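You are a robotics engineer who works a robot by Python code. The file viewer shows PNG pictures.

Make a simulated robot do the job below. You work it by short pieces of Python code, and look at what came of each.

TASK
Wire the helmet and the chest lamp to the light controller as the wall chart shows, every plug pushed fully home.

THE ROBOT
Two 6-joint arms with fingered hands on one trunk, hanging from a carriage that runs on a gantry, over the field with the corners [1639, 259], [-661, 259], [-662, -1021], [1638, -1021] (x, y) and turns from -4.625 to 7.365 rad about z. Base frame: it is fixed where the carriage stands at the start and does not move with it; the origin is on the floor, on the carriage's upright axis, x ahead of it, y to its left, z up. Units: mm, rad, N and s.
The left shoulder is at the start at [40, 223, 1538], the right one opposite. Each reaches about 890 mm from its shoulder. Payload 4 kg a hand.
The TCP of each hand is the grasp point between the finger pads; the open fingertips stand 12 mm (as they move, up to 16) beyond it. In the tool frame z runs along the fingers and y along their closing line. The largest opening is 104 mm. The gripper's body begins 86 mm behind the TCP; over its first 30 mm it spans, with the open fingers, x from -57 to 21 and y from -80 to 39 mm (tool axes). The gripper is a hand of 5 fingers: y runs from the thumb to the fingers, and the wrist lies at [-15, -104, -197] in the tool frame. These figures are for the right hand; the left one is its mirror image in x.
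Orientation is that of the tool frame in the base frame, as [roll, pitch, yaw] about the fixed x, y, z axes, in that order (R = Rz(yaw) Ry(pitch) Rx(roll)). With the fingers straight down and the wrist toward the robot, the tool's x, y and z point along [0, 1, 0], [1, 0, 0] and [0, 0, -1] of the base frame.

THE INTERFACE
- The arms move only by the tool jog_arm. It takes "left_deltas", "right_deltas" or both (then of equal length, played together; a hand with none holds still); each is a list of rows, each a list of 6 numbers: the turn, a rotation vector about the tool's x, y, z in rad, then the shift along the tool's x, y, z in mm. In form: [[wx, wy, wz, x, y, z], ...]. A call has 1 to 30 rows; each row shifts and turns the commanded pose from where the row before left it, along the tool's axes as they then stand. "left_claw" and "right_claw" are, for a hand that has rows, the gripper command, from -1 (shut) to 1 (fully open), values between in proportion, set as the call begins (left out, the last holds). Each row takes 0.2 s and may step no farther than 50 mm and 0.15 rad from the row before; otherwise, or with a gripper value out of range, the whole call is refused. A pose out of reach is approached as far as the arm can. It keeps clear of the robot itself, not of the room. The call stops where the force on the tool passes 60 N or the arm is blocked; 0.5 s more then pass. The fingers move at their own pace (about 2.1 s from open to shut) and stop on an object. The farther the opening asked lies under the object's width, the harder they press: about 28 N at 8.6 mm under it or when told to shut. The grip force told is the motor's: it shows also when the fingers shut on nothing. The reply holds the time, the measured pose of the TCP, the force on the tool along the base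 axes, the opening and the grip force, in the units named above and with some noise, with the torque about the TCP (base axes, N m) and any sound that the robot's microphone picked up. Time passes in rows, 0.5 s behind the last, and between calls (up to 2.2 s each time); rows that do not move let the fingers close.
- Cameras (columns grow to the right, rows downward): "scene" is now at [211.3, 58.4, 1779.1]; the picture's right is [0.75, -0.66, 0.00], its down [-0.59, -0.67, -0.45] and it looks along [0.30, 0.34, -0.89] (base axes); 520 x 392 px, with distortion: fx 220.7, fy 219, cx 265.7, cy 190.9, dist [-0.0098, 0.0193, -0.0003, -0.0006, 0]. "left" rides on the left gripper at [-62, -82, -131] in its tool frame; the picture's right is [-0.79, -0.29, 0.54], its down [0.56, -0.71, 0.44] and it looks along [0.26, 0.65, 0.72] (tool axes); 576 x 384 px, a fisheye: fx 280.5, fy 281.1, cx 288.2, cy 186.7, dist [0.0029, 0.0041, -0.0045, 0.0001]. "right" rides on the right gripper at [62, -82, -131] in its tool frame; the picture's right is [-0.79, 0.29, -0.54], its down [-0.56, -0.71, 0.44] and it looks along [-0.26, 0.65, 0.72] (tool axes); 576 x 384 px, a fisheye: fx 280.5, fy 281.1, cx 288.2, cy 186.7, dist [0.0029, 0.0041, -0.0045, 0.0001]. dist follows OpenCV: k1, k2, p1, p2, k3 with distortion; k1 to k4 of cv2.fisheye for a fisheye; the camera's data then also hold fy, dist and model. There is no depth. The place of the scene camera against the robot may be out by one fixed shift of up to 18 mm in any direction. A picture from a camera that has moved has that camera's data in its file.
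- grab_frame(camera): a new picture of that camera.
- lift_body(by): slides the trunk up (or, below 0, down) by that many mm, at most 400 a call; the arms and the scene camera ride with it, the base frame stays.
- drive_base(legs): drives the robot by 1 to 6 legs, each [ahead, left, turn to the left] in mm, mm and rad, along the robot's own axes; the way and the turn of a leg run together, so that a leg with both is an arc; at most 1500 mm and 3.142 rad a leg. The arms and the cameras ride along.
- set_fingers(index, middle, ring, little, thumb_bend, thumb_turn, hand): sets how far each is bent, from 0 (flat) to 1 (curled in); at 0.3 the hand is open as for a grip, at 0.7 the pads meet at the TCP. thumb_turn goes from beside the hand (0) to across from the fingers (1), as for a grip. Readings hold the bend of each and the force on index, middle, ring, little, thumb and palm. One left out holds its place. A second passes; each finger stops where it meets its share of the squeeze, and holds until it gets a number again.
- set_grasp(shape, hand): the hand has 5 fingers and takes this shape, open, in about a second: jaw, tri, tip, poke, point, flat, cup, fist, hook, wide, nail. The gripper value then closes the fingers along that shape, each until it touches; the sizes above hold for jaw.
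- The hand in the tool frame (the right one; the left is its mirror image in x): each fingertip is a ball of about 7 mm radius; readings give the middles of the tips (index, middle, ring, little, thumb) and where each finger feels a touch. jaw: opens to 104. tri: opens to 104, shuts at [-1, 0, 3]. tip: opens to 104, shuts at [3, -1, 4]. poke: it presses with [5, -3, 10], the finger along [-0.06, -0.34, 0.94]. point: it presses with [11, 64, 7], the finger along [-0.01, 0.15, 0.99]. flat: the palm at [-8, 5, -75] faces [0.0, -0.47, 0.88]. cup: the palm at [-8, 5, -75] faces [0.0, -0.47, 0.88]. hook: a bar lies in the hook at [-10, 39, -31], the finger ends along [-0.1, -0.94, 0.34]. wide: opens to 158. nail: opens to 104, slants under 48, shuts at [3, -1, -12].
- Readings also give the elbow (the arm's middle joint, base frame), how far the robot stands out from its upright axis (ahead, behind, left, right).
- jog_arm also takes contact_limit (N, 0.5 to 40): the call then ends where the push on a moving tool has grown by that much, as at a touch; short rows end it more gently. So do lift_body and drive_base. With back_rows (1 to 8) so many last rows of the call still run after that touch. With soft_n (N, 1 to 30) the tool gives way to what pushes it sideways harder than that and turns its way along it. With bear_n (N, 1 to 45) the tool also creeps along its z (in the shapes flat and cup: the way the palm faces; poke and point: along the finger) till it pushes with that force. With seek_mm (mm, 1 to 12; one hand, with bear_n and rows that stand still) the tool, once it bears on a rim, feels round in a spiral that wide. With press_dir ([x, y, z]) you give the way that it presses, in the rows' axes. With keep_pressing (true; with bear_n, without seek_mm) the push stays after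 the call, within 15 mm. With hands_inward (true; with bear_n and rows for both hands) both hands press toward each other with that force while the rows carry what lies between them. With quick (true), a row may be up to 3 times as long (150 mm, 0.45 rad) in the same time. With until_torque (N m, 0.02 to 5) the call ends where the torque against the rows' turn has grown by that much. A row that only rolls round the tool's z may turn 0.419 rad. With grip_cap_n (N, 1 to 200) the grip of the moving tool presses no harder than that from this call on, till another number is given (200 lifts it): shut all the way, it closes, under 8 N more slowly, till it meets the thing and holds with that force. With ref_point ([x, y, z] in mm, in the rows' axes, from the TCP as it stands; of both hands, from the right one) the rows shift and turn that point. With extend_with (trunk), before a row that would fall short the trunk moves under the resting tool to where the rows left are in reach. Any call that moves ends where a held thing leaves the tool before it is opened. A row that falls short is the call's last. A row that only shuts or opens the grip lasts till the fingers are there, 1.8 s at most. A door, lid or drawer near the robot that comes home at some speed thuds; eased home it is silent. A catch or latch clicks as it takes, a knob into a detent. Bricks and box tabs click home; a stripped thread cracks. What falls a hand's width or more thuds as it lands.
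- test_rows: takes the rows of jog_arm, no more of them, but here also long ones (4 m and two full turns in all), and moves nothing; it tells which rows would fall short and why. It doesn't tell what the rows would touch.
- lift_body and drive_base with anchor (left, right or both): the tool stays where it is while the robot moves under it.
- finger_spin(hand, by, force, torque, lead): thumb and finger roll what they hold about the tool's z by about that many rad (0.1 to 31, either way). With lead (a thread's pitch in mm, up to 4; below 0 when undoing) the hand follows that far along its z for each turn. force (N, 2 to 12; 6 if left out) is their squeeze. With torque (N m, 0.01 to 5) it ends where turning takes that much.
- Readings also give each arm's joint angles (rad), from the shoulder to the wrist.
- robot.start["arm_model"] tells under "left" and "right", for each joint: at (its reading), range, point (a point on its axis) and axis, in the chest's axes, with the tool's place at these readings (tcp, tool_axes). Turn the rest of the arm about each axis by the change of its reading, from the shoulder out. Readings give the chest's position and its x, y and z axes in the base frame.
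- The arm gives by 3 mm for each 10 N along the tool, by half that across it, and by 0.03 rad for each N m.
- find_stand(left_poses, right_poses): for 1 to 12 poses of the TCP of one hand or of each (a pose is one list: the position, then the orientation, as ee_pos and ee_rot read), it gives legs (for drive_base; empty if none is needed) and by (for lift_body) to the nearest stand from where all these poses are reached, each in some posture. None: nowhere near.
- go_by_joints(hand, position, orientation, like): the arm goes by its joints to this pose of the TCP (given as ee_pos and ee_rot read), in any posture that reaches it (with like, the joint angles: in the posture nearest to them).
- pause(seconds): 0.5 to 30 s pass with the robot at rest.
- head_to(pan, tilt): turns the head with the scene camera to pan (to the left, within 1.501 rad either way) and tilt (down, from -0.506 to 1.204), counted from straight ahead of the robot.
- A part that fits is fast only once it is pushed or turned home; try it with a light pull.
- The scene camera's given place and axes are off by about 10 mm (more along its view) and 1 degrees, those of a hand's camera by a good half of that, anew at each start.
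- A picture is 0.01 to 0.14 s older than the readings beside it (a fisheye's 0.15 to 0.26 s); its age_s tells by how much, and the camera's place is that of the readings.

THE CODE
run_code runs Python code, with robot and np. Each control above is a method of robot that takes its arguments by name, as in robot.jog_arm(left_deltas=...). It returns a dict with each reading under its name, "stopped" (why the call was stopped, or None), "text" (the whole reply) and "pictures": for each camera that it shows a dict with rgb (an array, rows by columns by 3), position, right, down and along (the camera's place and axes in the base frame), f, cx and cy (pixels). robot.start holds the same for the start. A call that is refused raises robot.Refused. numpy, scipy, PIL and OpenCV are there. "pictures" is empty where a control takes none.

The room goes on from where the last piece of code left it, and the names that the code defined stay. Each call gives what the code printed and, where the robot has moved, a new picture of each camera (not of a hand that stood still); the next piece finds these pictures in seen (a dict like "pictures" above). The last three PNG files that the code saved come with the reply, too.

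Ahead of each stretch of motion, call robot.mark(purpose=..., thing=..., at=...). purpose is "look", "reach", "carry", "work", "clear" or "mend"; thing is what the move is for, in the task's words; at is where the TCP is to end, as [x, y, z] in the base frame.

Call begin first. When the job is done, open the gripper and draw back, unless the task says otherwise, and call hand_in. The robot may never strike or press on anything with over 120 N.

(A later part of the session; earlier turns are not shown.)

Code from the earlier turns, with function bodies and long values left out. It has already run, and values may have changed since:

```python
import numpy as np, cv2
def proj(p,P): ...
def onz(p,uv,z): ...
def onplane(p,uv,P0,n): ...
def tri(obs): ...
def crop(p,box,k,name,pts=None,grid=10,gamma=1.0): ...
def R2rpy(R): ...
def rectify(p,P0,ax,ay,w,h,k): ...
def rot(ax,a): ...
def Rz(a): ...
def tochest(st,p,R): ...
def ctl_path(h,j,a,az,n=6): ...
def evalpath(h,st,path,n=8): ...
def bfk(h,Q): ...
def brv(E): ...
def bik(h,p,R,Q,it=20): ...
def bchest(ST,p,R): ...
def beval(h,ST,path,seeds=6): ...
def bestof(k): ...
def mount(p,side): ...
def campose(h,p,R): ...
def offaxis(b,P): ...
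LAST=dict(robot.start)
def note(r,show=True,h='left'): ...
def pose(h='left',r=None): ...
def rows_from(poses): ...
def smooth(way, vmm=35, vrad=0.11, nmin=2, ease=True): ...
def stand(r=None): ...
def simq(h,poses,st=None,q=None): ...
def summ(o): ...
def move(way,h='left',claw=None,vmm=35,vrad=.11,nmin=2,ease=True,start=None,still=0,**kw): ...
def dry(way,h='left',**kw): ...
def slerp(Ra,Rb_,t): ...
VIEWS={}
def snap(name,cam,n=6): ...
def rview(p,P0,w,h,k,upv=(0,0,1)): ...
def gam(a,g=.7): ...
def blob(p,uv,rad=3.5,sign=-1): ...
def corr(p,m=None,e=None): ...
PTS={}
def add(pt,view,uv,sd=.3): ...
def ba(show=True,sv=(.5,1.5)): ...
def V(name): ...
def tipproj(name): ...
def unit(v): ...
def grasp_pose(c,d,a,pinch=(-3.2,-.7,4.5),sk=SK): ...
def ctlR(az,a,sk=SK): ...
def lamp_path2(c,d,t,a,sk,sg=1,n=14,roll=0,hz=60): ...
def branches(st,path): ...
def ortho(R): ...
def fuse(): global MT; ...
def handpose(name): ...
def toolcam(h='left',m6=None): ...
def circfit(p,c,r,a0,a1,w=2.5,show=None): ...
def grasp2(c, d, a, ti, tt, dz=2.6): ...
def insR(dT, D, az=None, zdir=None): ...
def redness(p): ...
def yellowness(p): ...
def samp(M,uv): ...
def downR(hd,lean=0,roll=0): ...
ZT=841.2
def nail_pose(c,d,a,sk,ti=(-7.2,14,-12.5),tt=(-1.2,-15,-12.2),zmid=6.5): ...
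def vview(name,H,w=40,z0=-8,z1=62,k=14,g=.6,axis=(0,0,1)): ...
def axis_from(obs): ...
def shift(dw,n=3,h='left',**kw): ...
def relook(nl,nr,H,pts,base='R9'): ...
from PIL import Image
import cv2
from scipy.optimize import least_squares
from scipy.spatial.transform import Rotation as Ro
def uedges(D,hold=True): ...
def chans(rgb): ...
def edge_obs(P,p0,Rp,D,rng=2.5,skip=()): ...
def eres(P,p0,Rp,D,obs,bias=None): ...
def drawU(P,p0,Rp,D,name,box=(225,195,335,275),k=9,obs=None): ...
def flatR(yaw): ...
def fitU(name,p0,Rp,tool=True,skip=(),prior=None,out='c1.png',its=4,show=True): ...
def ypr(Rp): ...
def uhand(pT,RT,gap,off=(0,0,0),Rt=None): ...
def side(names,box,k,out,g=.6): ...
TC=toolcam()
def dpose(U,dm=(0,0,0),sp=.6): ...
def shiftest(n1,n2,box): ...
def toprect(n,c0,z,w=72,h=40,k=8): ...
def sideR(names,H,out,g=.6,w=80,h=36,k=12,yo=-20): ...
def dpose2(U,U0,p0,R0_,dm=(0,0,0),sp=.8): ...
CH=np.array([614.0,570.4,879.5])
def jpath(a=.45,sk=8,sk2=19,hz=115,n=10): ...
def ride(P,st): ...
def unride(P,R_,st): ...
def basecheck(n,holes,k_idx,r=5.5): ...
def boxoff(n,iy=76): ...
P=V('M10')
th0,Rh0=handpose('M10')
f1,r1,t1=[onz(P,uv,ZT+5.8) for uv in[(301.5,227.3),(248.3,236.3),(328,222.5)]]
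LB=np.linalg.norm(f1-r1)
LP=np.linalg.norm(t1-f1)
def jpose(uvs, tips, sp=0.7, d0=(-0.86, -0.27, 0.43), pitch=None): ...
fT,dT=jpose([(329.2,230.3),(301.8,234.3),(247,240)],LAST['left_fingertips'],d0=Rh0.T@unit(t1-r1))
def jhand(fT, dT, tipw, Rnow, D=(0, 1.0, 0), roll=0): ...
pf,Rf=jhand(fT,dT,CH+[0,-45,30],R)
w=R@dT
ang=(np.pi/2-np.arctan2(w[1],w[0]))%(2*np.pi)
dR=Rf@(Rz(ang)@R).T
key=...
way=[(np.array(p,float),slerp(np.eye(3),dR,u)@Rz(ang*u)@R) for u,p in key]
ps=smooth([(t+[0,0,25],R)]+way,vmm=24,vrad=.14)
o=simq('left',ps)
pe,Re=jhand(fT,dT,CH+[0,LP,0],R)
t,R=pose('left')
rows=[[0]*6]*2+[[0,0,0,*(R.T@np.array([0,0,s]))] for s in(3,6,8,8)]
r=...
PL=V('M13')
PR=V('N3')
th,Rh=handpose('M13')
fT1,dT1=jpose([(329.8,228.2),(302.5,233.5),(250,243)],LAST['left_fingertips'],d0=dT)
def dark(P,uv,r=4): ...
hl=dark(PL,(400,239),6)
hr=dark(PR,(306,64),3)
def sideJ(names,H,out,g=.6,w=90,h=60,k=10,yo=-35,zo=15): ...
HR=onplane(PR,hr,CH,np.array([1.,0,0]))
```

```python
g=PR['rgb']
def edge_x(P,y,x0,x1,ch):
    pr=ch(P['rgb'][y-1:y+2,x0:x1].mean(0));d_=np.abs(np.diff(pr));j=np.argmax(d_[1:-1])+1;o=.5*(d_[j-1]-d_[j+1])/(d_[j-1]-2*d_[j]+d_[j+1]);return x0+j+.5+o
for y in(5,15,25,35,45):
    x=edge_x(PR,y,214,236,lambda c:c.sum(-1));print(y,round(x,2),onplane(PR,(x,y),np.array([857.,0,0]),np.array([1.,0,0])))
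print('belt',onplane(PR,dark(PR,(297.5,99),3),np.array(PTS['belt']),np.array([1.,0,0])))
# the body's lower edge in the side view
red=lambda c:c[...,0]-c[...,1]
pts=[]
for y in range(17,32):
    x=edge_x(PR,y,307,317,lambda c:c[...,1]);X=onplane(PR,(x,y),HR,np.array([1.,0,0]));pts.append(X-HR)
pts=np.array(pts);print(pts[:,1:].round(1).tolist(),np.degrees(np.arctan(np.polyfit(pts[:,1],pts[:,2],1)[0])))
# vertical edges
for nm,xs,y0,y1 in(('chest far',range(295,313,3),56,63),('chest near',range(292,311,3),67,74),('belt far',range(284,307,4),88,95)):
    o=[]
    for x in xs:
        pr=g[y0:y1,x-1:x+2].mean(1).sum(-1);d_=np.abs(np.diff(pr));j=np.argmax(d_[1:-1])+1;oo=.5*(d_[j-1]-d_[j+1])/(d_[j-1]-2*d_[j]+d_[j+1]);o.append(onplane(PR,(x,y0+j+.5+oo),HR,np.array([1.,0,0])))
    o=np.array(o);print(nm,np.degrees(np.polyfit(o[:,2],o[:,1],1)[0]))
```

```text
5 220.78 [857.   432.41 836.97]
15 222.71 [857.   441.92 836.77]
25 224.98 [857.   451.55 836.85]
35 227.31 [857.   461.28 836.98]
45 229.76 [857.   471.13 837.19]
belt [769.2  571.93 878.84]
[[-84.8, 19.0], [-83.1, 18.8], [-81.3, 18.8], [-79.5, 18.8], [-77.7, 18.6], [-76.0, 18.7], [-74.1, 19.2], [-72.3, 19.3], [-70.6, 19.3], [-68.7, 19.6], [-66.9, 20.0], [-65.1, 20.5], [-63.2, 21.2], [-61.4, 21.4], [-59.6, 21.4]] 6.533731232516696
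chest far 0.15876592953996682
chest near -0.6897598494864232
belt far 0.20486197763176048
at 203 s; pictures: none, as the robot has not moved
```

```python
zH=882.7;H=onz(PL,hl,zH);print('hole',H)
A=[onz(PL,uv,zH+z) for uv,z in(((329.8,228.2),29.1),((302.5,233.5),27.4),((250,243),23.9))];print(np.round(A,1),np.linalg.norm(A[0]-A[1]),np.linalg.norm(A[2]-A[1]))
dw=unit(A[0]-A[2]);print(dw);dT1=Rh.T@dw;fT1=Rh.T@(A[0]-LP*dw-th);print(fT1,dT1)
m=(np.array(LAST['left_fingertips'][0])+LAST['left_fingertips'][4])/2;w=m-fT1;print('pinch off the axis',Rh@(w-dT1*(w@dT1)))
# box edges for the heading
print([onz(PL,uv,zH+13.5).round(1) for uv in[(391,184.5),(436,181),(469,268),(421,283)]])
print('jewel ring',onplane(PR,(352,93),H,np.array([1.,0,0])))
pe,Re=jhand(fT1,dT1,H+[0,LP,0],Rh);print('camera when home',pe+Re@TC['position'],pe,R2rpy(Re))
crop(PL,(365,165,500,340),5,'c1.png')
Image.fromarray(gam(VIEWS['N3']['rgb'],.7).astype(np.uint8)[:200,240:440]).resize((1000,1000),Image.LANCZOS).save('c2.png')
```

```text
hole [616.21 570.14 882.7 ]
[[616.3 526.2 911.8]
 [616.5 512.3 910.1]
 [616.9 484.3 906.6]] 14.039515123928458 28.21465865349261
[-0.01  0.99  0.12]
[-17.33  -6.35  -5.75] [-0.92 -0.23  0.33]
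pinch off the axis [-0.   -0.25  2.04]
[array([585.2, 570.3, 896.2]), array([587.3, 601.7, 896.2]), array([647.3, 602.4, 896.2]), array([648.9, 571.1, 896.2])]
jewel ring [616.21 632.07 958.7 ]
camera when home [ 677.44  588.24 1010.14] [614.16 554.7  871.24] [-3.07  0.33 -1.31]
at 203 s; pictures: c1.png, c2.png
```

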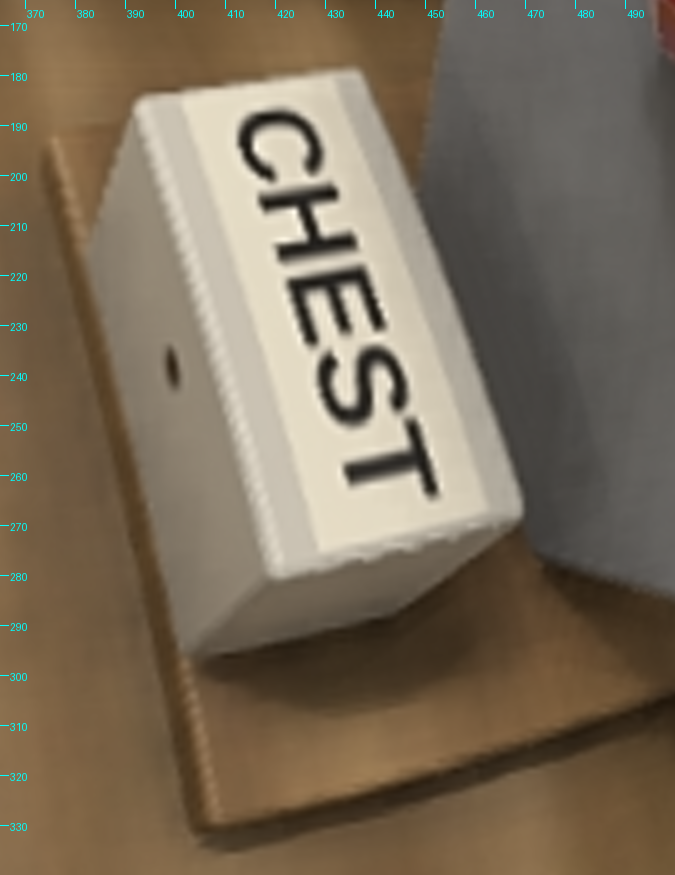

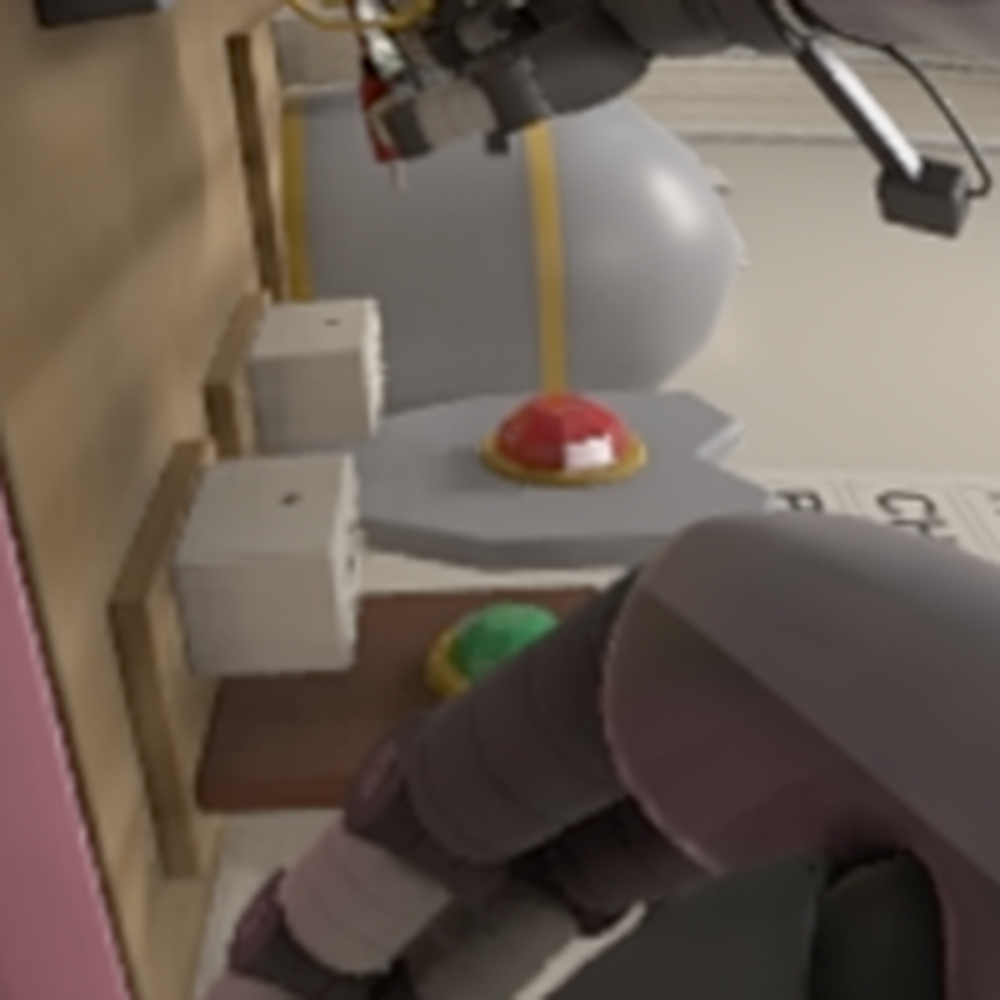

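```python
D=np.array([-.005,1,0])
pf,Rf=jhand(fT1,dT1,H+[0,-4.5,0],Rh,D=D);print(pf-th)
robot.mark(purpose='carry',thing="jack plug of the red lead to the chest lamp's hole",at=pf.tolist())
r=move([(pf+[0,-14,3],slerp(Rh,Rf,.85)),(pf,Rf)],start=(th,Rh),vmm=9,still=1)
print(LAST['left_fingertips'])
def keepR(n,base='N3',k=80):
    b=snap(n,'right',k)
    for q in('position','right','down','along','tcp','raw'):
        if q in VIEWS[base]: b[q]=VIEWS[base][q]
    return b
a=snap('M14','left',30);keepR('N4')
print(shiftest('N3','N4',(280,85,315,125)))
side(['M13','M14'],(235,205,355,260),9,'c1.png',g=.8)
sideJ(['N4'],HR,'c2.png',w=64,h=36,k=16,yo=-20,zo=0,g=.7)
```

```text
[ -0.38  37.79 -25.56]
t 205.1 stop: None | left [611.8, 537.1, 871.3] [-3.065, 0.331, -1.305] F [0.7, -0.1, -0.4] T [-0.01, 0.02, 0.0] gap 5.2 grip 8.3
   extra {'left_touch': [[-4.9, 3.7, -8.9], None, None, None, [-1.4, -6.5, -10.0]], "left joints allow a turn about the tool's z of": [1.745, -0.873]}
[[-6.9, 6.0, -11.9], [10.0, -2.1, -58.4], [26.9, -4.1, -66.0], [42.9, -7.1, -71.2], [-1.0, -11.9, -13.6]]
M14 mount [ -60.57  -83.28 -131.28]
N4 mount [  62.42  -82.49 -130.86]
(array([0.03, 0.26]), 0.9117736889272596)
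at 205 s; pictures: scene, left, c1.png, c2.png
```

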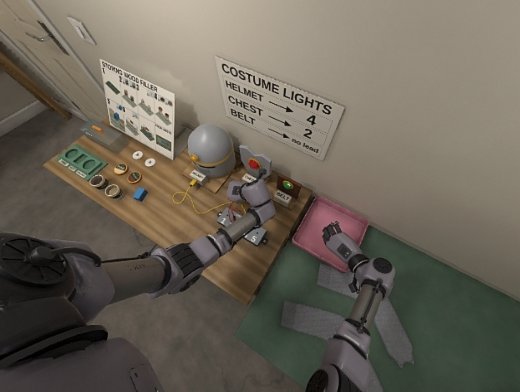

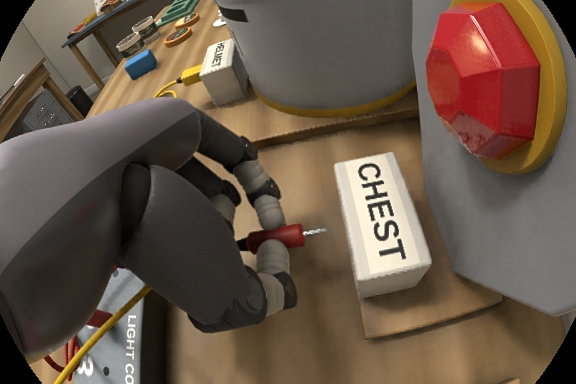

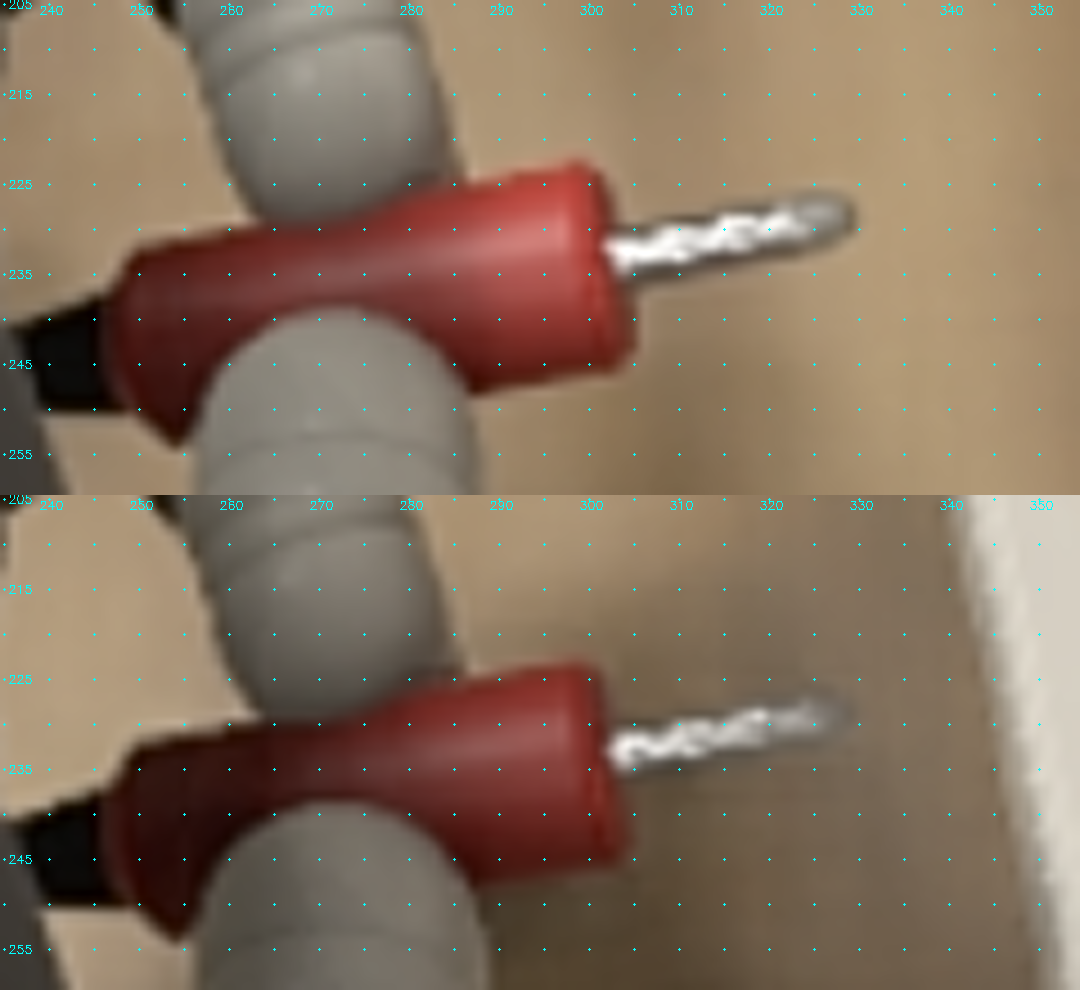

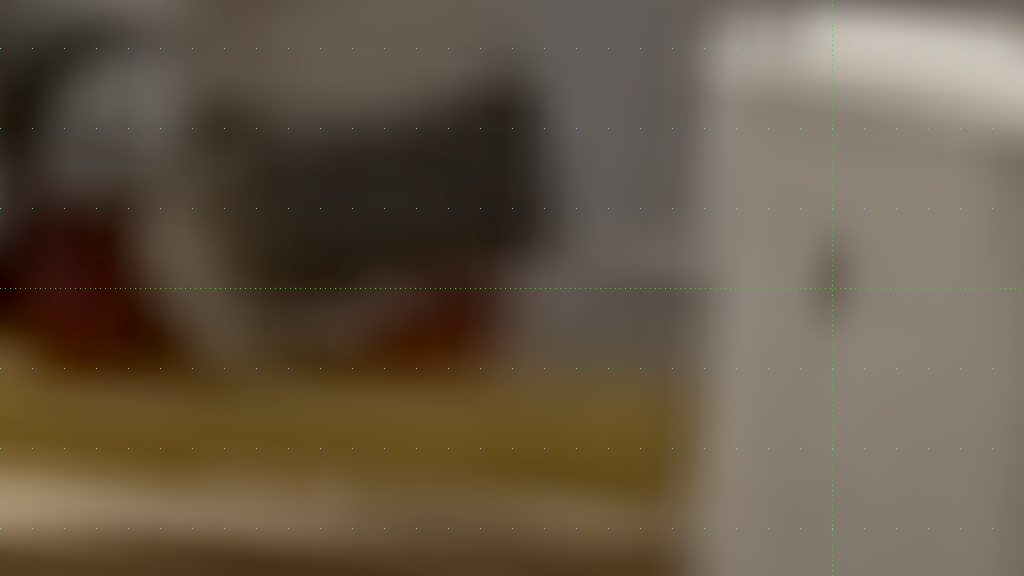

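```python
c1=(616.5,586.5);zT=zH+14
def choff(n):
    A=toprect('M13',c1,zT);B=toprect(n,c1,zT);best=None
    for iy in(64,80,96):
      for ix in(44,56,68):
        w=np.eye(2,3,dtype=np.float32);w[:,2]=(ix,iy)
        try: cc,w=cv2.findTransformECC(A[80:240,56:520].copy(),B,w,cv2.MOTION_AFFINE,(3,200,1e-7),None,5)
        except Exception: continue
        if best is None or cc>best[0]: best=(cc,w)
    cc,w=best
    cB=w@np.array([288-56,160-80,1]);dxy=(cB-[288,160])/8*[1,-1];sc=(w[0,0]*3+w[1,1])/4
    C=V(n)['position'];lab=np.array([c1[0]+dxy[0],c1[1]+dxy[1],zT]);lab=C+(lab-C)/sc
    h=lab+H-np.array([*c1,zT]);print(n,'cc',round(cc,3),'scale',round(float(sc),4),'rot',round(float(np.degrees(w[1,0])),2),'hole',h);return h
h14=choff('M14');P=V('M14');th,Rh=handpose('M14')
print(th,'model tip',th+Rh@(fT1+LP*dT1)-h14,Rh@dT1)
for uv in((329.6,228.5),(302.5,233.7),(250,243)): print(onz(P,uv,h14[2])-h14)
PD=dict(V('N4'));A=VIEWS['N4']['rgb'];B=cv2.warpAffine(VIEWS['N3']['rgb'],np.float32([[1,0,.03],[0,1,.2]]),A.shape[1::-1],flags=cv2.INTER_CUBIC)
q=(A+3)/(B+3);q/=np.median(q[45:58,320:335],axis=(0,1));PD['rgb']=np.clip(128+400*(q-1),0,255);VIEWS['tmp']=dict(VIEWS['N4'],rgb=PD['rgb'])
H4=onplane(V('N4'),dark(V('N4'),(306,64),3),HR,np.array([1.,0,0]));print(H4-HR)
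sideJ(['tmp','N4'],H4,'c2.png',w=64,h=24,k=16,yo=-20,zo=0,g=1)
Image.fromarray(np.vstack([toprect('M13',c1,zT),toprect('M14',c1,zT)]).astype(np.uint8)).save('c1.png')
```

```text
M14 cc 0.987 scale 0.9945 rot -0.05 hole [616.17 573.15 882.07]
[613.58 536.21 871.45] model tip [-0.78 -7.49  0.89] [-0.01  1.    0.  ]
[-1.06 -7.64  0.  ]
[ -1.02 -21.67   0.  ]
[ -0.85 -50.04   0.  ]
[ 0.   -0.02  0.43]
at 205 s; pictures: c2.png, c1.png
```

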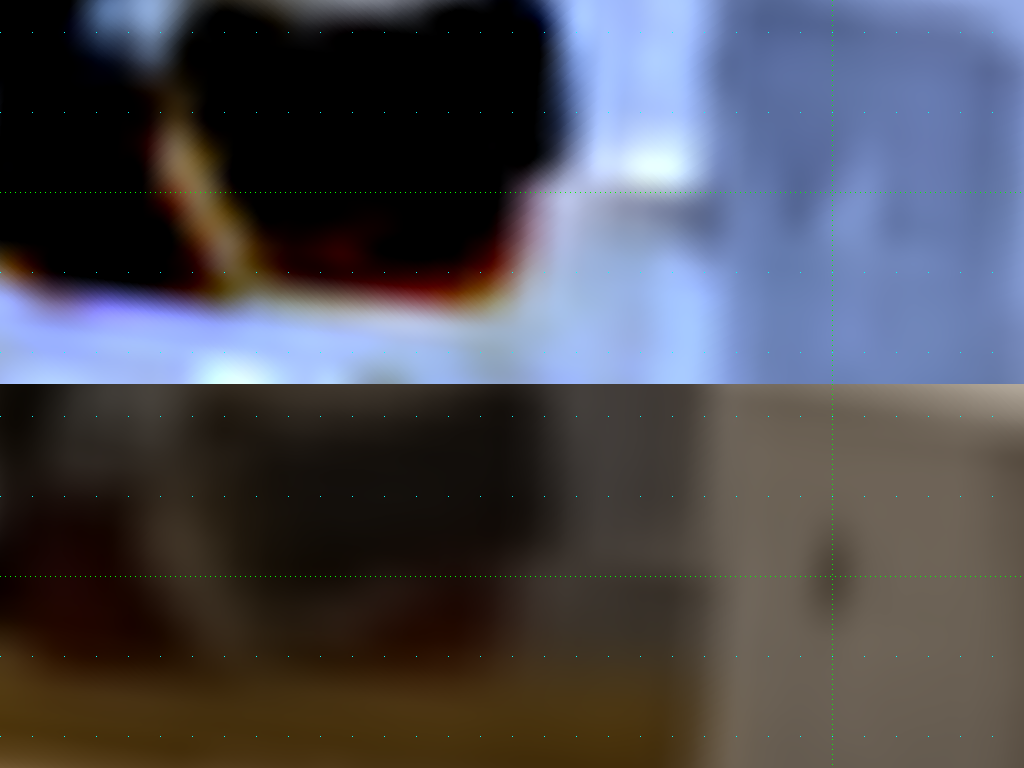

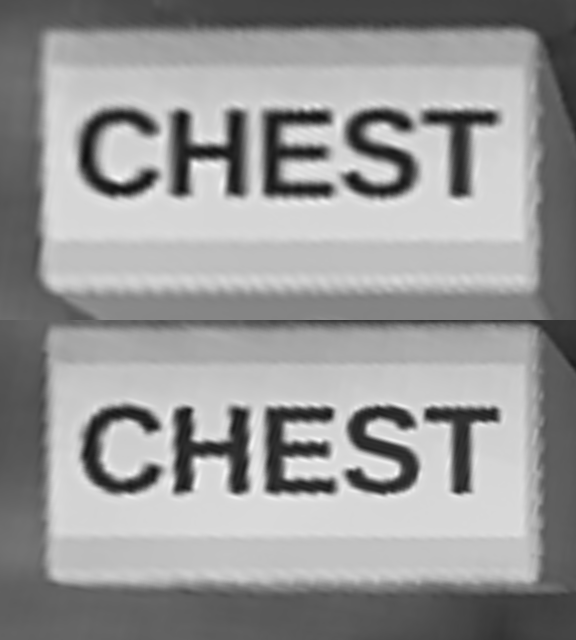

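```python
t,R=pose('left');t14=th.copy()
robot.mark(purpose='work',thing="jack plug into the chest lamp's hole",at=(th+[1,21,0]).tolist())
rows=[[0,0,0,*(R.T@np.array(v))] for v in([.5,2.5,0],[.5,2.5,0],[0,1.5,0],[0,1.5,0],[0,1.5,0],[0,2,0],[0,2,0],[0,2,0],[0,2,0],[0,2,0],[0,0,0],[0,0,0])]
r=note(robot.jog_arm(left_deltas=rows,contact_limit=5,left_claw=-1,grip_cap_n=20))
print(pose('left')[0]-t14,LAST['left_fingertips'])
a=snap('M15','left',30);keepR('N5')
side(['M14','M15'],(235,205,355,260),9,'c1.png',g=.8)
sideJ(['N4','N5'],H4,'c2.png',w=64,h=28,k=14,yo=-20,zo=0,g=.6)
h15=choff('M15');P=V('M15');th,Rh=handpose('M15');print(th,'model tip',th+Rh@(fT1+LP*dT1)-h15)
```

```text
t 207.8 stop: stopped in row 11 (left hand): the force on the tool changed by as much as was asked; the commanded pose now lies on the row's line, as far along as the tool got | left [611.8, 551.3, 870.0] [-3.067, 0.331, -1.305] F [1.7, -2.5, 0.4] T [0.04, 0.01, -0.06] gap 4.8 grip 20.1
   extra {'left_touch': [[-3.6, 3.3, -7.4], None, None, None, [-2.0, -6.8, -8.8]], "left joints allow a turn about the tool's z of": [1.745, -0.873], 'stopped in row 11 (left hand)': "the force on the tool changed by as much as was asked; the commanded pose now lies on the row's line, as far along as the tool got"}
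[-1.78 15.09 -1.45] [[-6.9, 6.0, -11.9], [10.0, -2.1, -58.4], [26.9, -4.1, -66.0], [42.9, -7.1, -71.2], [-0.1, -12.1, -12.9]]
M15 mount [ -62.05  -82.06 -131.22]
N5 mount [  62.97  -83.65 -132.46]
M15 cc 0.985 scale 0.9861 rot -0.03 hole [614.22 571.44 881.11]
[612.34 551.88 870.26] model tip [-0.07  9.87  0.73]
at 208 s; pictures: scene, left, c1.png, c2.png
```

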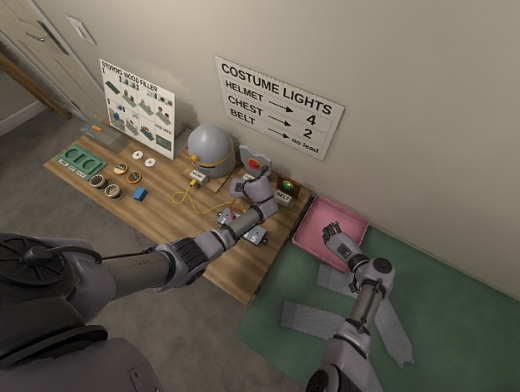

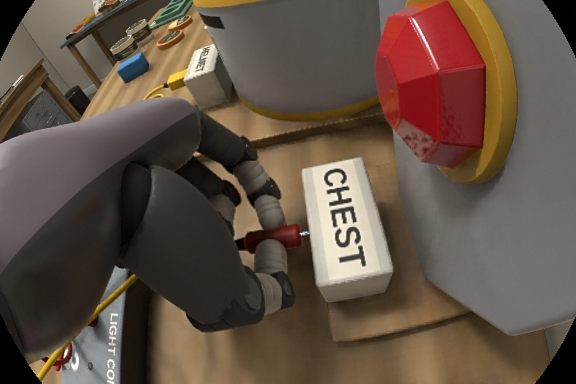

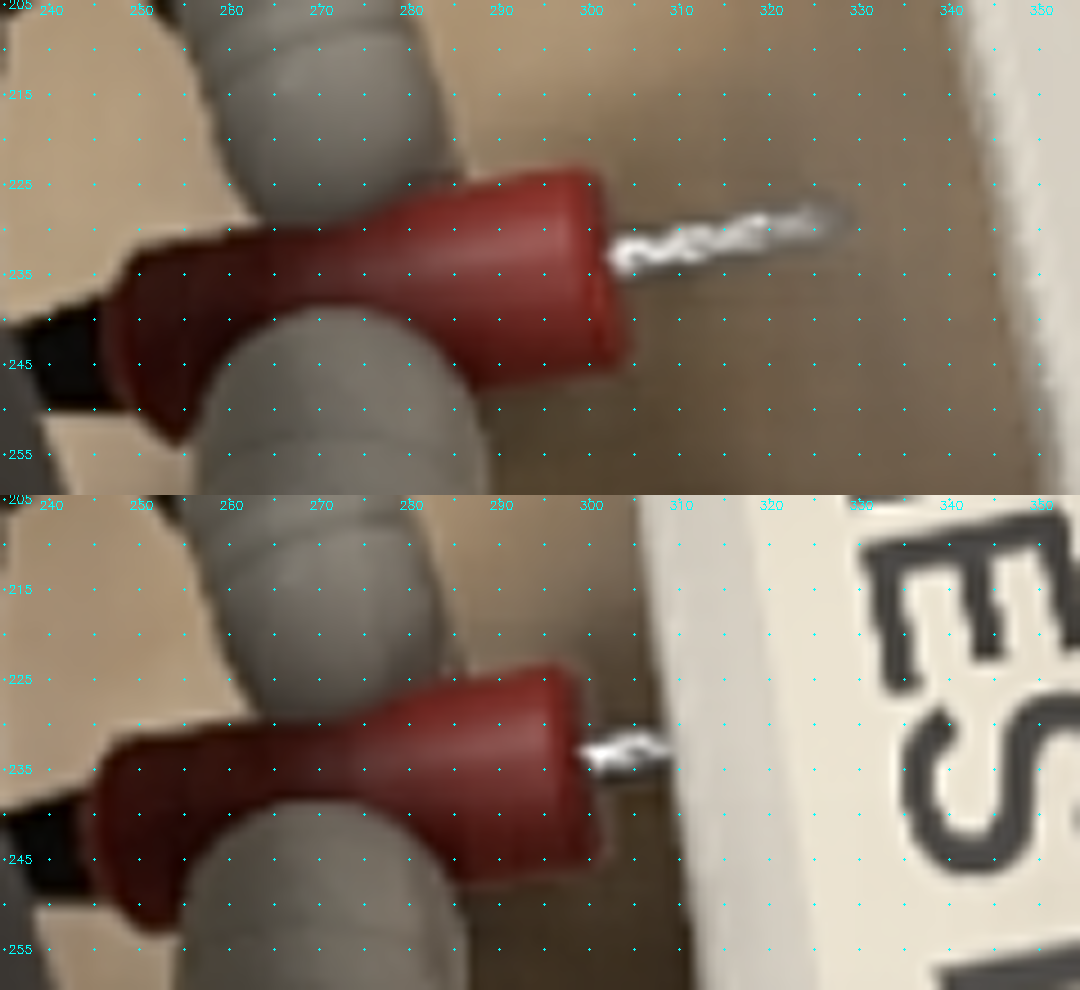

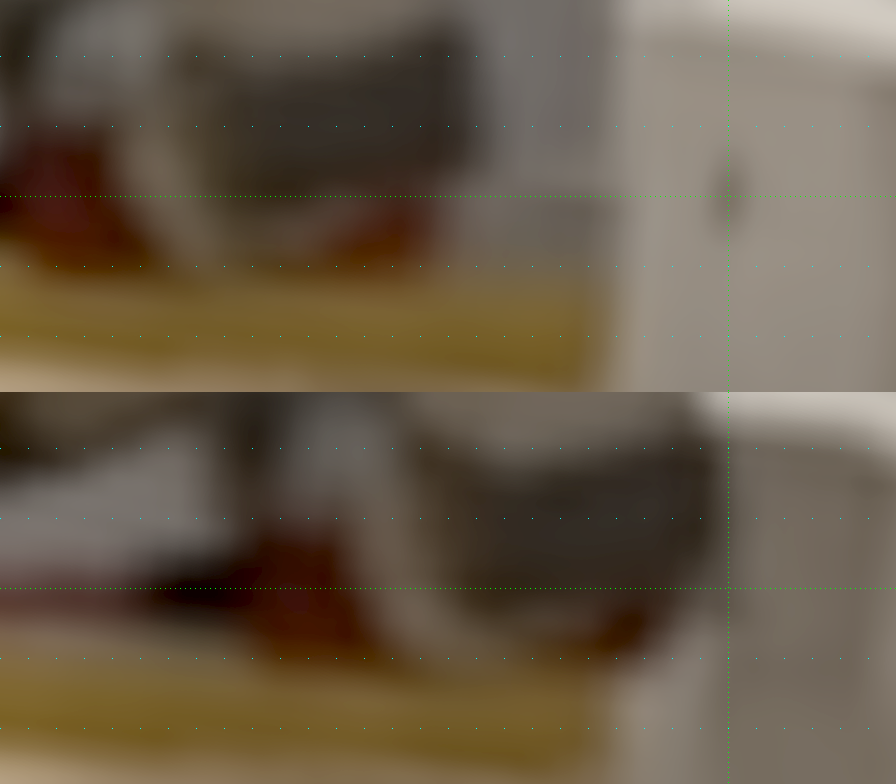

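```python
t,R=pose('left');t15=th.copy()
rows=[[0,0,0,*(R.T@np.array(v))] for v in([.4,1.6,.6],[.3,1.6,.5],[.2,1.6,.4],[.1,1.6,.3],[0,1.6,.2],[0,1.6,.2],[0,1.6,.2],[0,1.5,.2],[0,0,0],[0,0,0],[0,0,0])]
r=note(robot.jog_arm(left_deltas=rows,contact_limit=15,left_claw=-1,grip_cap_n=22))
print(r.get('heard'),pose('left')[0]-t15,LAST['left_fingertips'])
a=snap('M16','left',30);keepR('N6')
side(['M15','M16'],(225,205,345,260),9,'c1.png',g=.7)
sideJ(['N5','N6'],H4,'c2.png',w=64,h=28,k=14,yo=-20,zo=0,g=.6)
h16=choff('M16');P=V('M16');th,Rh=handpose('M16');print(th,'model tip',th+Rh@(fT1+LP*dT1)-h16)
```

```text
t 210.1 stop: None | left [612.4, 558.7, 870.6] [-3.069, 0.324, -1.303] F [-0.1, -9.9, -1.9] T [0.05, 0.03, 0.03] gap 4.3 grip 22.4
   extra {'left_mean force': [-0.49, -9.48, -1.15], 'left_touch': [[-4.2, 3.5, -8.0], None, None, None, [-0.1, -7.4, -9.4]], 'right_mean force': [0.0, -0.19, -0.01], "left joints allow a turn about the tool's z of": [1.745, -0.873], 'heard': 'snap'}
snap [0.06 6.82 0.34] [[-6.9, 6.0, -11.9], [10.0, -2.1, -58.4], [26.9, -4.1, -66.0], [42.9, -7.1, -71.2], [1.3, -10.6, -13.4]]
M16 mount [ -60.98  -83.2  -132.6 ]
N6 mount [  61.89  -82.77 -131.05]
M16 cc 0.971 scale 0.996 rot -0.21 hole [615.82 570.82 882.24]
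[614.24 558.33 871.89] model tip [ 0.11 17.01  1.07]
at 210 s; pictures: scene, left, c1.png, c2.png
```

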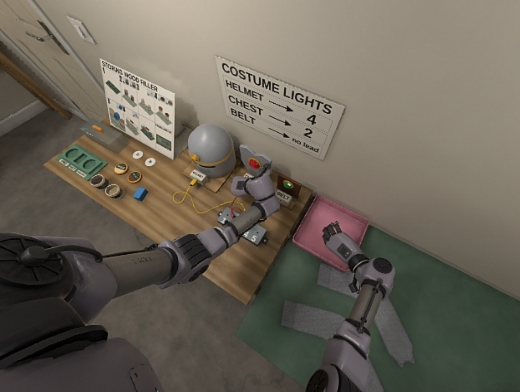

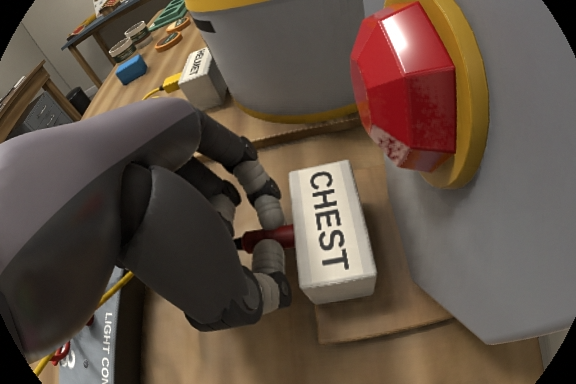

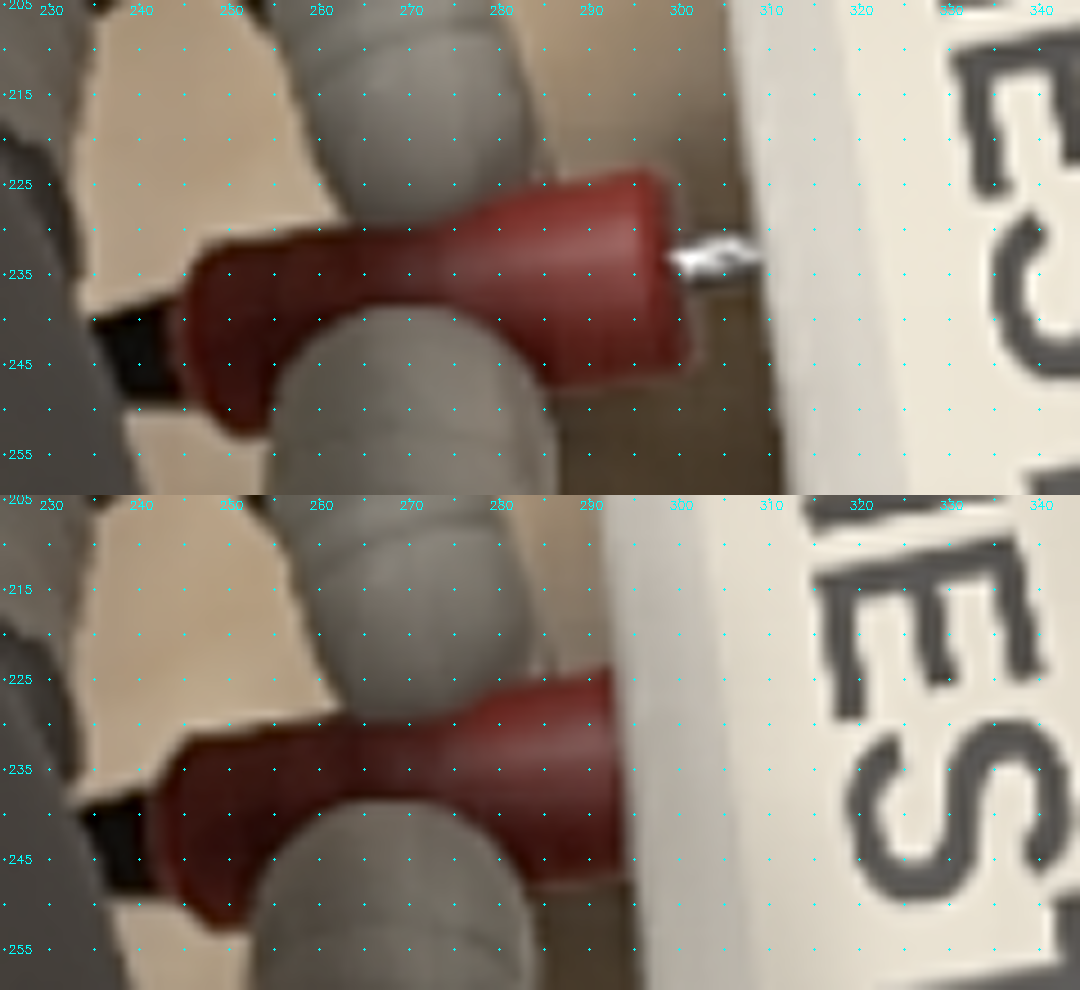

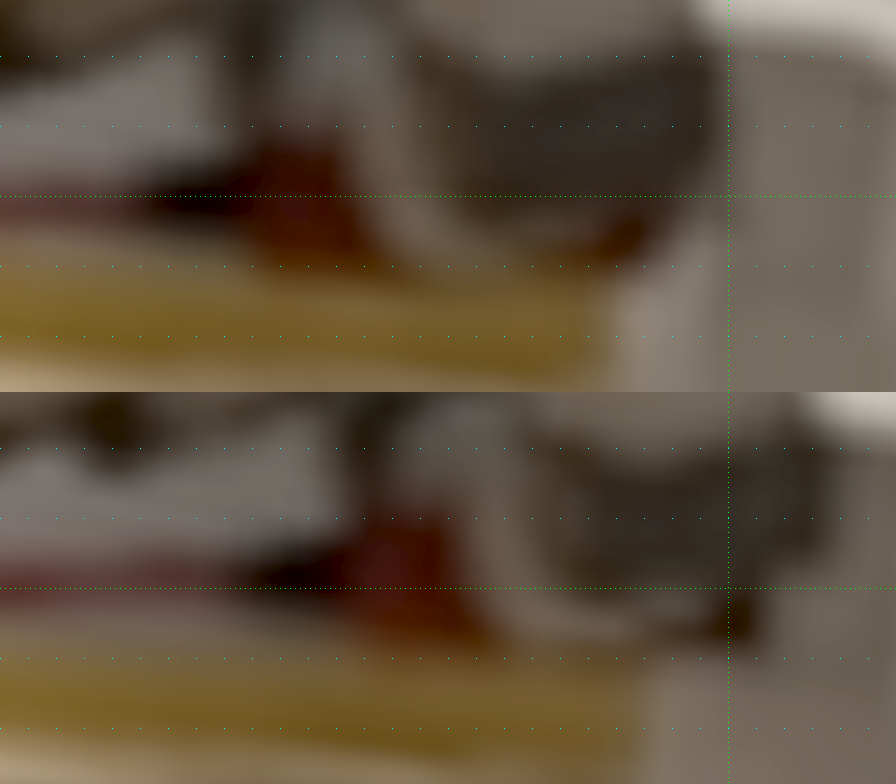

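```python
t,R=pose('left')
robot.mark(purpose='work',thing="jack plug in the chest lamp's hole (light pull)",at=(t+[0,-3,0]).tolist())
rows=[[0,0,0,*(R.T@np.array([-.03*s,-s,-.27*s]))] for s in(2.3,2.3,2.3,1.8,0,0,0)]
r=note(robot.jog_arm(left_deltas=rows))
a=snap('M17','left',20)
side(['M16','M17'],(225,205,345,260),9,'c1.png',g=.7)
```

```text
t 211.8 stop: None | left [612.8, 556.6, 870.8] [-3.067, 0.331, -1.306] F [-0.6, 1.4, -0.9] T [-0.07, -0.01, -0.03] gap 4.8 grip 9.8
   extra {'left_mean force': [-0.47, 1.22, -0.71], 'left_touch': [[-7.1, 2.1, -9.1], None, None, None, [-3.9, -7.6, -9.2]], 'right_mean force': [0.22, 0.07, 0.2], "left joints allow a turn about the tool's z of": [1.745, -0.873]}
M17 mount [ -61.58  -82.63 -131.02]
at 212 s; pictures: scene, c1.png
```

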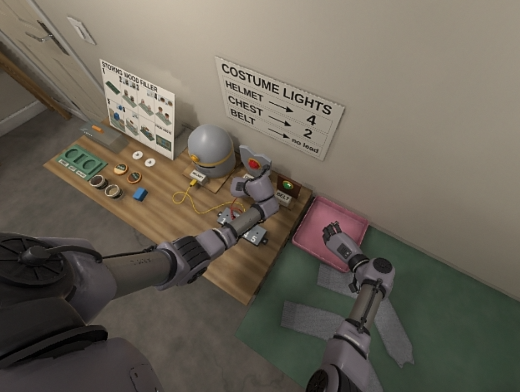

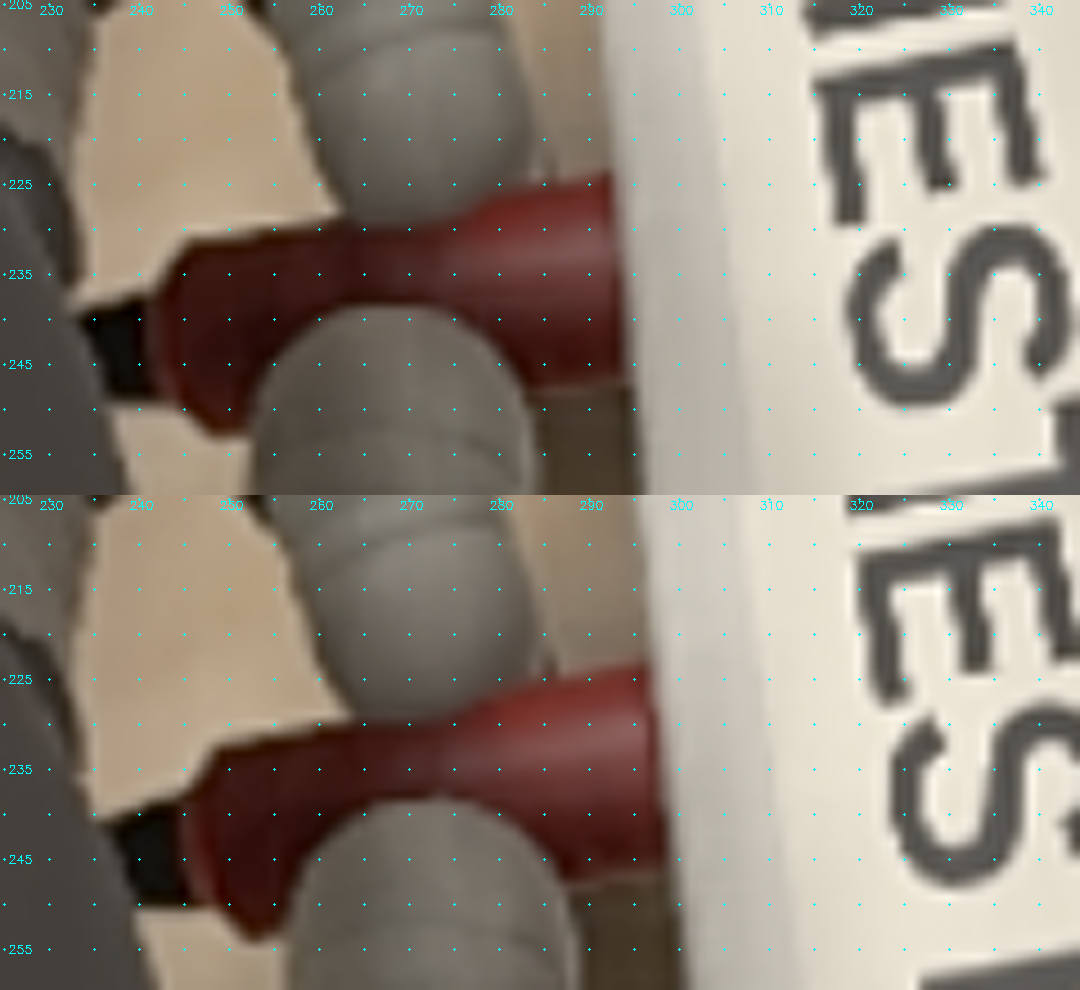

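```python
t,R=pose('left')
robot.mark(purpose='work',thing="jack plug home in the chest lamp's hole",at=(t+[0,1,0]).tolist())
rows=[[0,0,0,*(R.T@np.array([0,s,.15*s]))] for s in(1.9,1.9,0,0,0)]
r=note(robot.jog_arm(left_deltas=rows))
a=snap('M18','left',12)
robot.mark(purpose='clear',thing="jack plug in the chest lamp's hole",at=(t+[0,-25,60]).tolist())
r=note(robot.jog_arm(left_deltas=[[0]*6],left_claw=-0.55))
t,R=pose('left')
r=move([(t+[0,-3,22],R),(t+[0,-27,62],R)],vmm=16,still=1)
a=snap('M19','left',50);keepR('N7')
h19=choff('M19')
im=gam(rectify(V('M19'),h19+[0,-14,0],np.array([1.,0,0]),np.array([0,-1,0.]),36,52,18),.7).astype(np.uint8).copy()
im[12*18,::8]=(0,255,0);im[40*18,::8]=(0,255,0);Image.fromarray(im).save('c1.png');print(V('M19')['position'])
sideJ(['N7'],H4,'c2.png',w=64,h=36,k=14,yo=-20,zo=0,g=.7)
```

```text
t 213.0 stop: None | left [613.0, 556.9, 870.8] [-3.065, 0.327, -1.304] F [-2.6, -3.7, 0.2] T [0.02, 0.01, 0.01] gap 4.9 grip 22.4
   extra {'left_mean force': [-1.16, -3.71, -0.5], 'left_touch': [[-7.9, 2.8, -7.5], None, None, None, [-4.5, -6.3, -6.5]], 'right_mean force': [-0.09, 0.01, 0.05], "left joints allow a turn about the tool's z of": [1.745, -0.873]}
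M18 mount [ -61.97  -83.13 -130.34]
t 215.1 stop: None | left [612.9, 557.8, 871.0] [-3.066, 0.333, -1.305] F [0.2, -0.6, 0.2] T [0.02, 0.05, 0.0] gap 23.9 grip 0.0
   extra {'left_mean force': [-0.4, -0.94, 0.24], 'right_mean force': [0.08, 0.02, 0.14], "left joints allow a turn about the tool's z of": [1.745, -0.873]}
t 217.0 stop: None | left [612.9, 531.5, 935.1] [-3.066, 0.333, -1.305] F [0.5, -0.2, 0.2] T [0.02, 0.01, 0.03] gap 23.9 grip 0.0
   extra {"left joints allow a turn about the tool's z of": [5.061, -0.873]}
M19 mount [ -63.3   -83.16 -130.18]
N7 mount [  61.29  -82.22 -131.22]
M19 cc 0.986 scale 1.0042 rot -0.14 hole [614.69 571.11 883.43]
[ 676.87  566.96 1074.12]
at 217 s; pictures: scene, left, c1.png, c2.png
```

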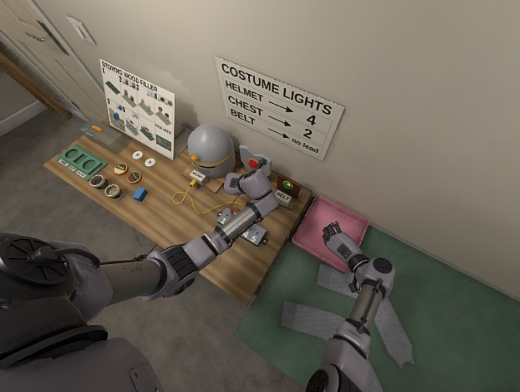

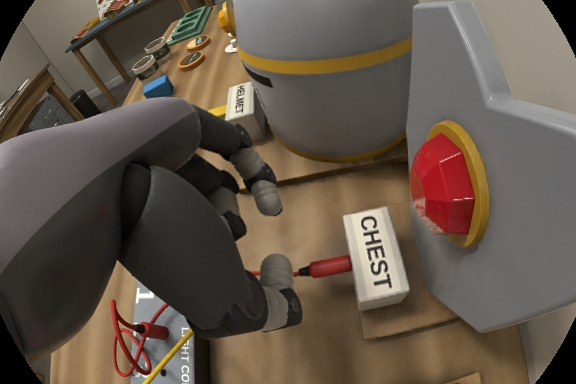

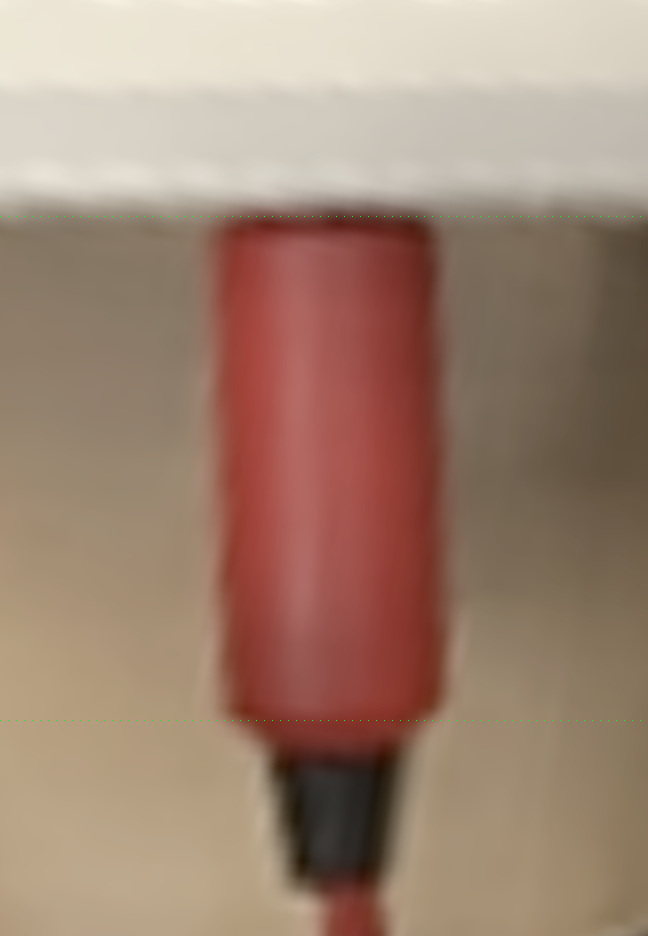

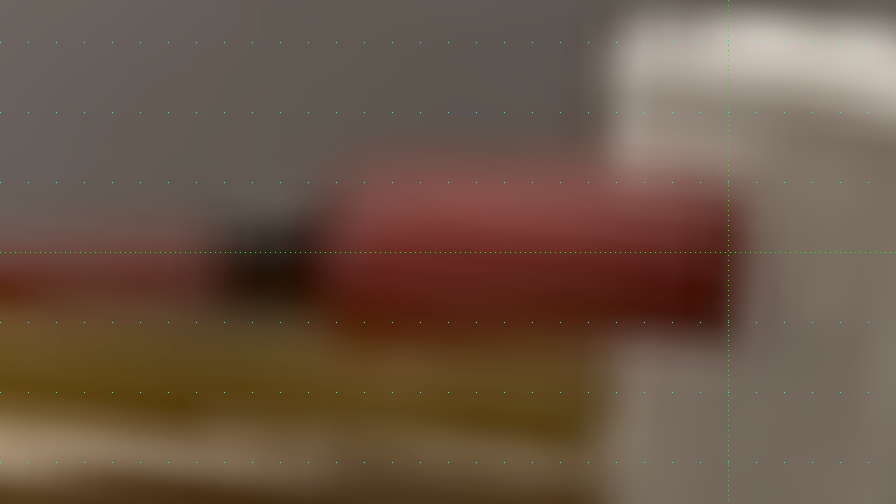

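```python
tl,Rl=pose('left');tr,Rr=pose('right')
n=14;us=[(1-np.cos(np.pi*i/n))/2 for i in range(n+1)]
pl=np.array([640,320,1070.]);cl=np.array([613,520,1070.])
L=[((1-u)**2*tl+2*u*(1-u)*cl+u*u*pl,Rl) for u in us]
pr=np.array([950,410,925.]);Rr2=Rz(-.1)@Rr
Rr_=[(tr+(pr-tr)*np.array([u,u,u**.6]),slerp(Rr,Rr2,u)) for u in us]
rl=np.array(rows_from(L)).tolist()+[[0]*6];rr=np.array(rows_from(Rr_)).tolist()+[[0]*6]
summ(simq('left',L));summ(simq('right',Rr_))
print(robot.test_rows(left_deltas=rl,right_deltas=rr)['text'][:400])
```

```text
ok True margin 0.1 sing 0.9 maxdq 0.10 q end [-0.39 -0.28  2.29 -0.93 -1.75  1.87]
ok False margin 0.0 sing 0.62 maxdq 0.08 q end [-0.15 -0.4   1.62  0.67 -1.14 -2.41]
left hand would fall short: row 12, 13, 14 (row 12: the arm would meet the robot's body; short by 6.0 mm and 0.0 rad; the last pose is in reach with the trunk moved by -500.0 mm; with extend_with the robot looks for a place from which the rows are in reach)
right hand would fall short: row 2, 3, 4, 5, 6, 7, 8, 9, 10, 11, 12, 13 (row 2: the arm would meet the robot's body; short by 6.0 mm and 0.0 r
at 217 s; pictures: scene
```

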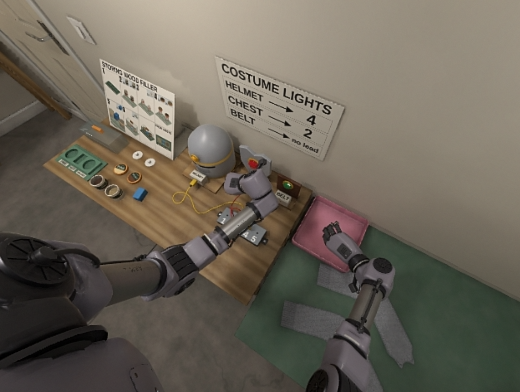

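```python
def retreat(pl,pr,yr=0):
    cl=np.array([610,515,1065.])
    L=[((1-u)**2*tl+2*u*(1-u)*cl+u*u*np.array(pl,float),Rl) for u in us]
    Rr2=Rz(yr)@Rr
    Q=[(tr+(np.array(pr,float)-tr)*np.array([u,u,u**.7]),slerp(Rr,Rr2,u)) for u in us]
    ol,o2=simq('left',L),simq('right',Q);print(pl,pr,min(k[3][1] for k in ol),min(k[3][1] for k in o2))
    rl=np.array(rows_from(L)).tolist()+[[0]*6];rr=np.array(rows_from(Q)).tolist()+[[0]*6]
    print(robot.test_rows(left_deltas=rl,right_deltas=rr)['text'][:300]);return rl,rr
for pl,pr,yr in(((570,340,1060),(1015,410,925),0),((560,340,1060),(1030,410,925),.1)):
    rl,rr=retreat(pl,pr,yr)
```

```text
(570, 340, 1060) (1015, 410, 925) 0.09272244000479746 -0.26427148758715613
right hand would fall short: row 2, 3, 4, 5, 6, 7, 8, 9, 10, 11, 12, 13 (row 2: the arm would meet the robot's body; short by 5.0 mm and 0.0 rad; another posture of the arm reaches the last pose; with extend_with the robot looks for a place from which the rows are in reach)
left fingertips at the la
(560, 340, 1060) (1030, 410, 925) 0.09272244000479746 -0.2430597887738135
right hand would fall short: row 2, 3, 4, 5, 6, 7, 8, 9, 10, 11, 12, 13 (row 2: the arm would meet the robot's body; short by 5.0 mm and 0.0 rad; another posture of the arm reaches the last pose; with extend_with the robot looks for a place from which the rows are in reach)
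left fingertips at the la
at 217 s; pictures: scene
```

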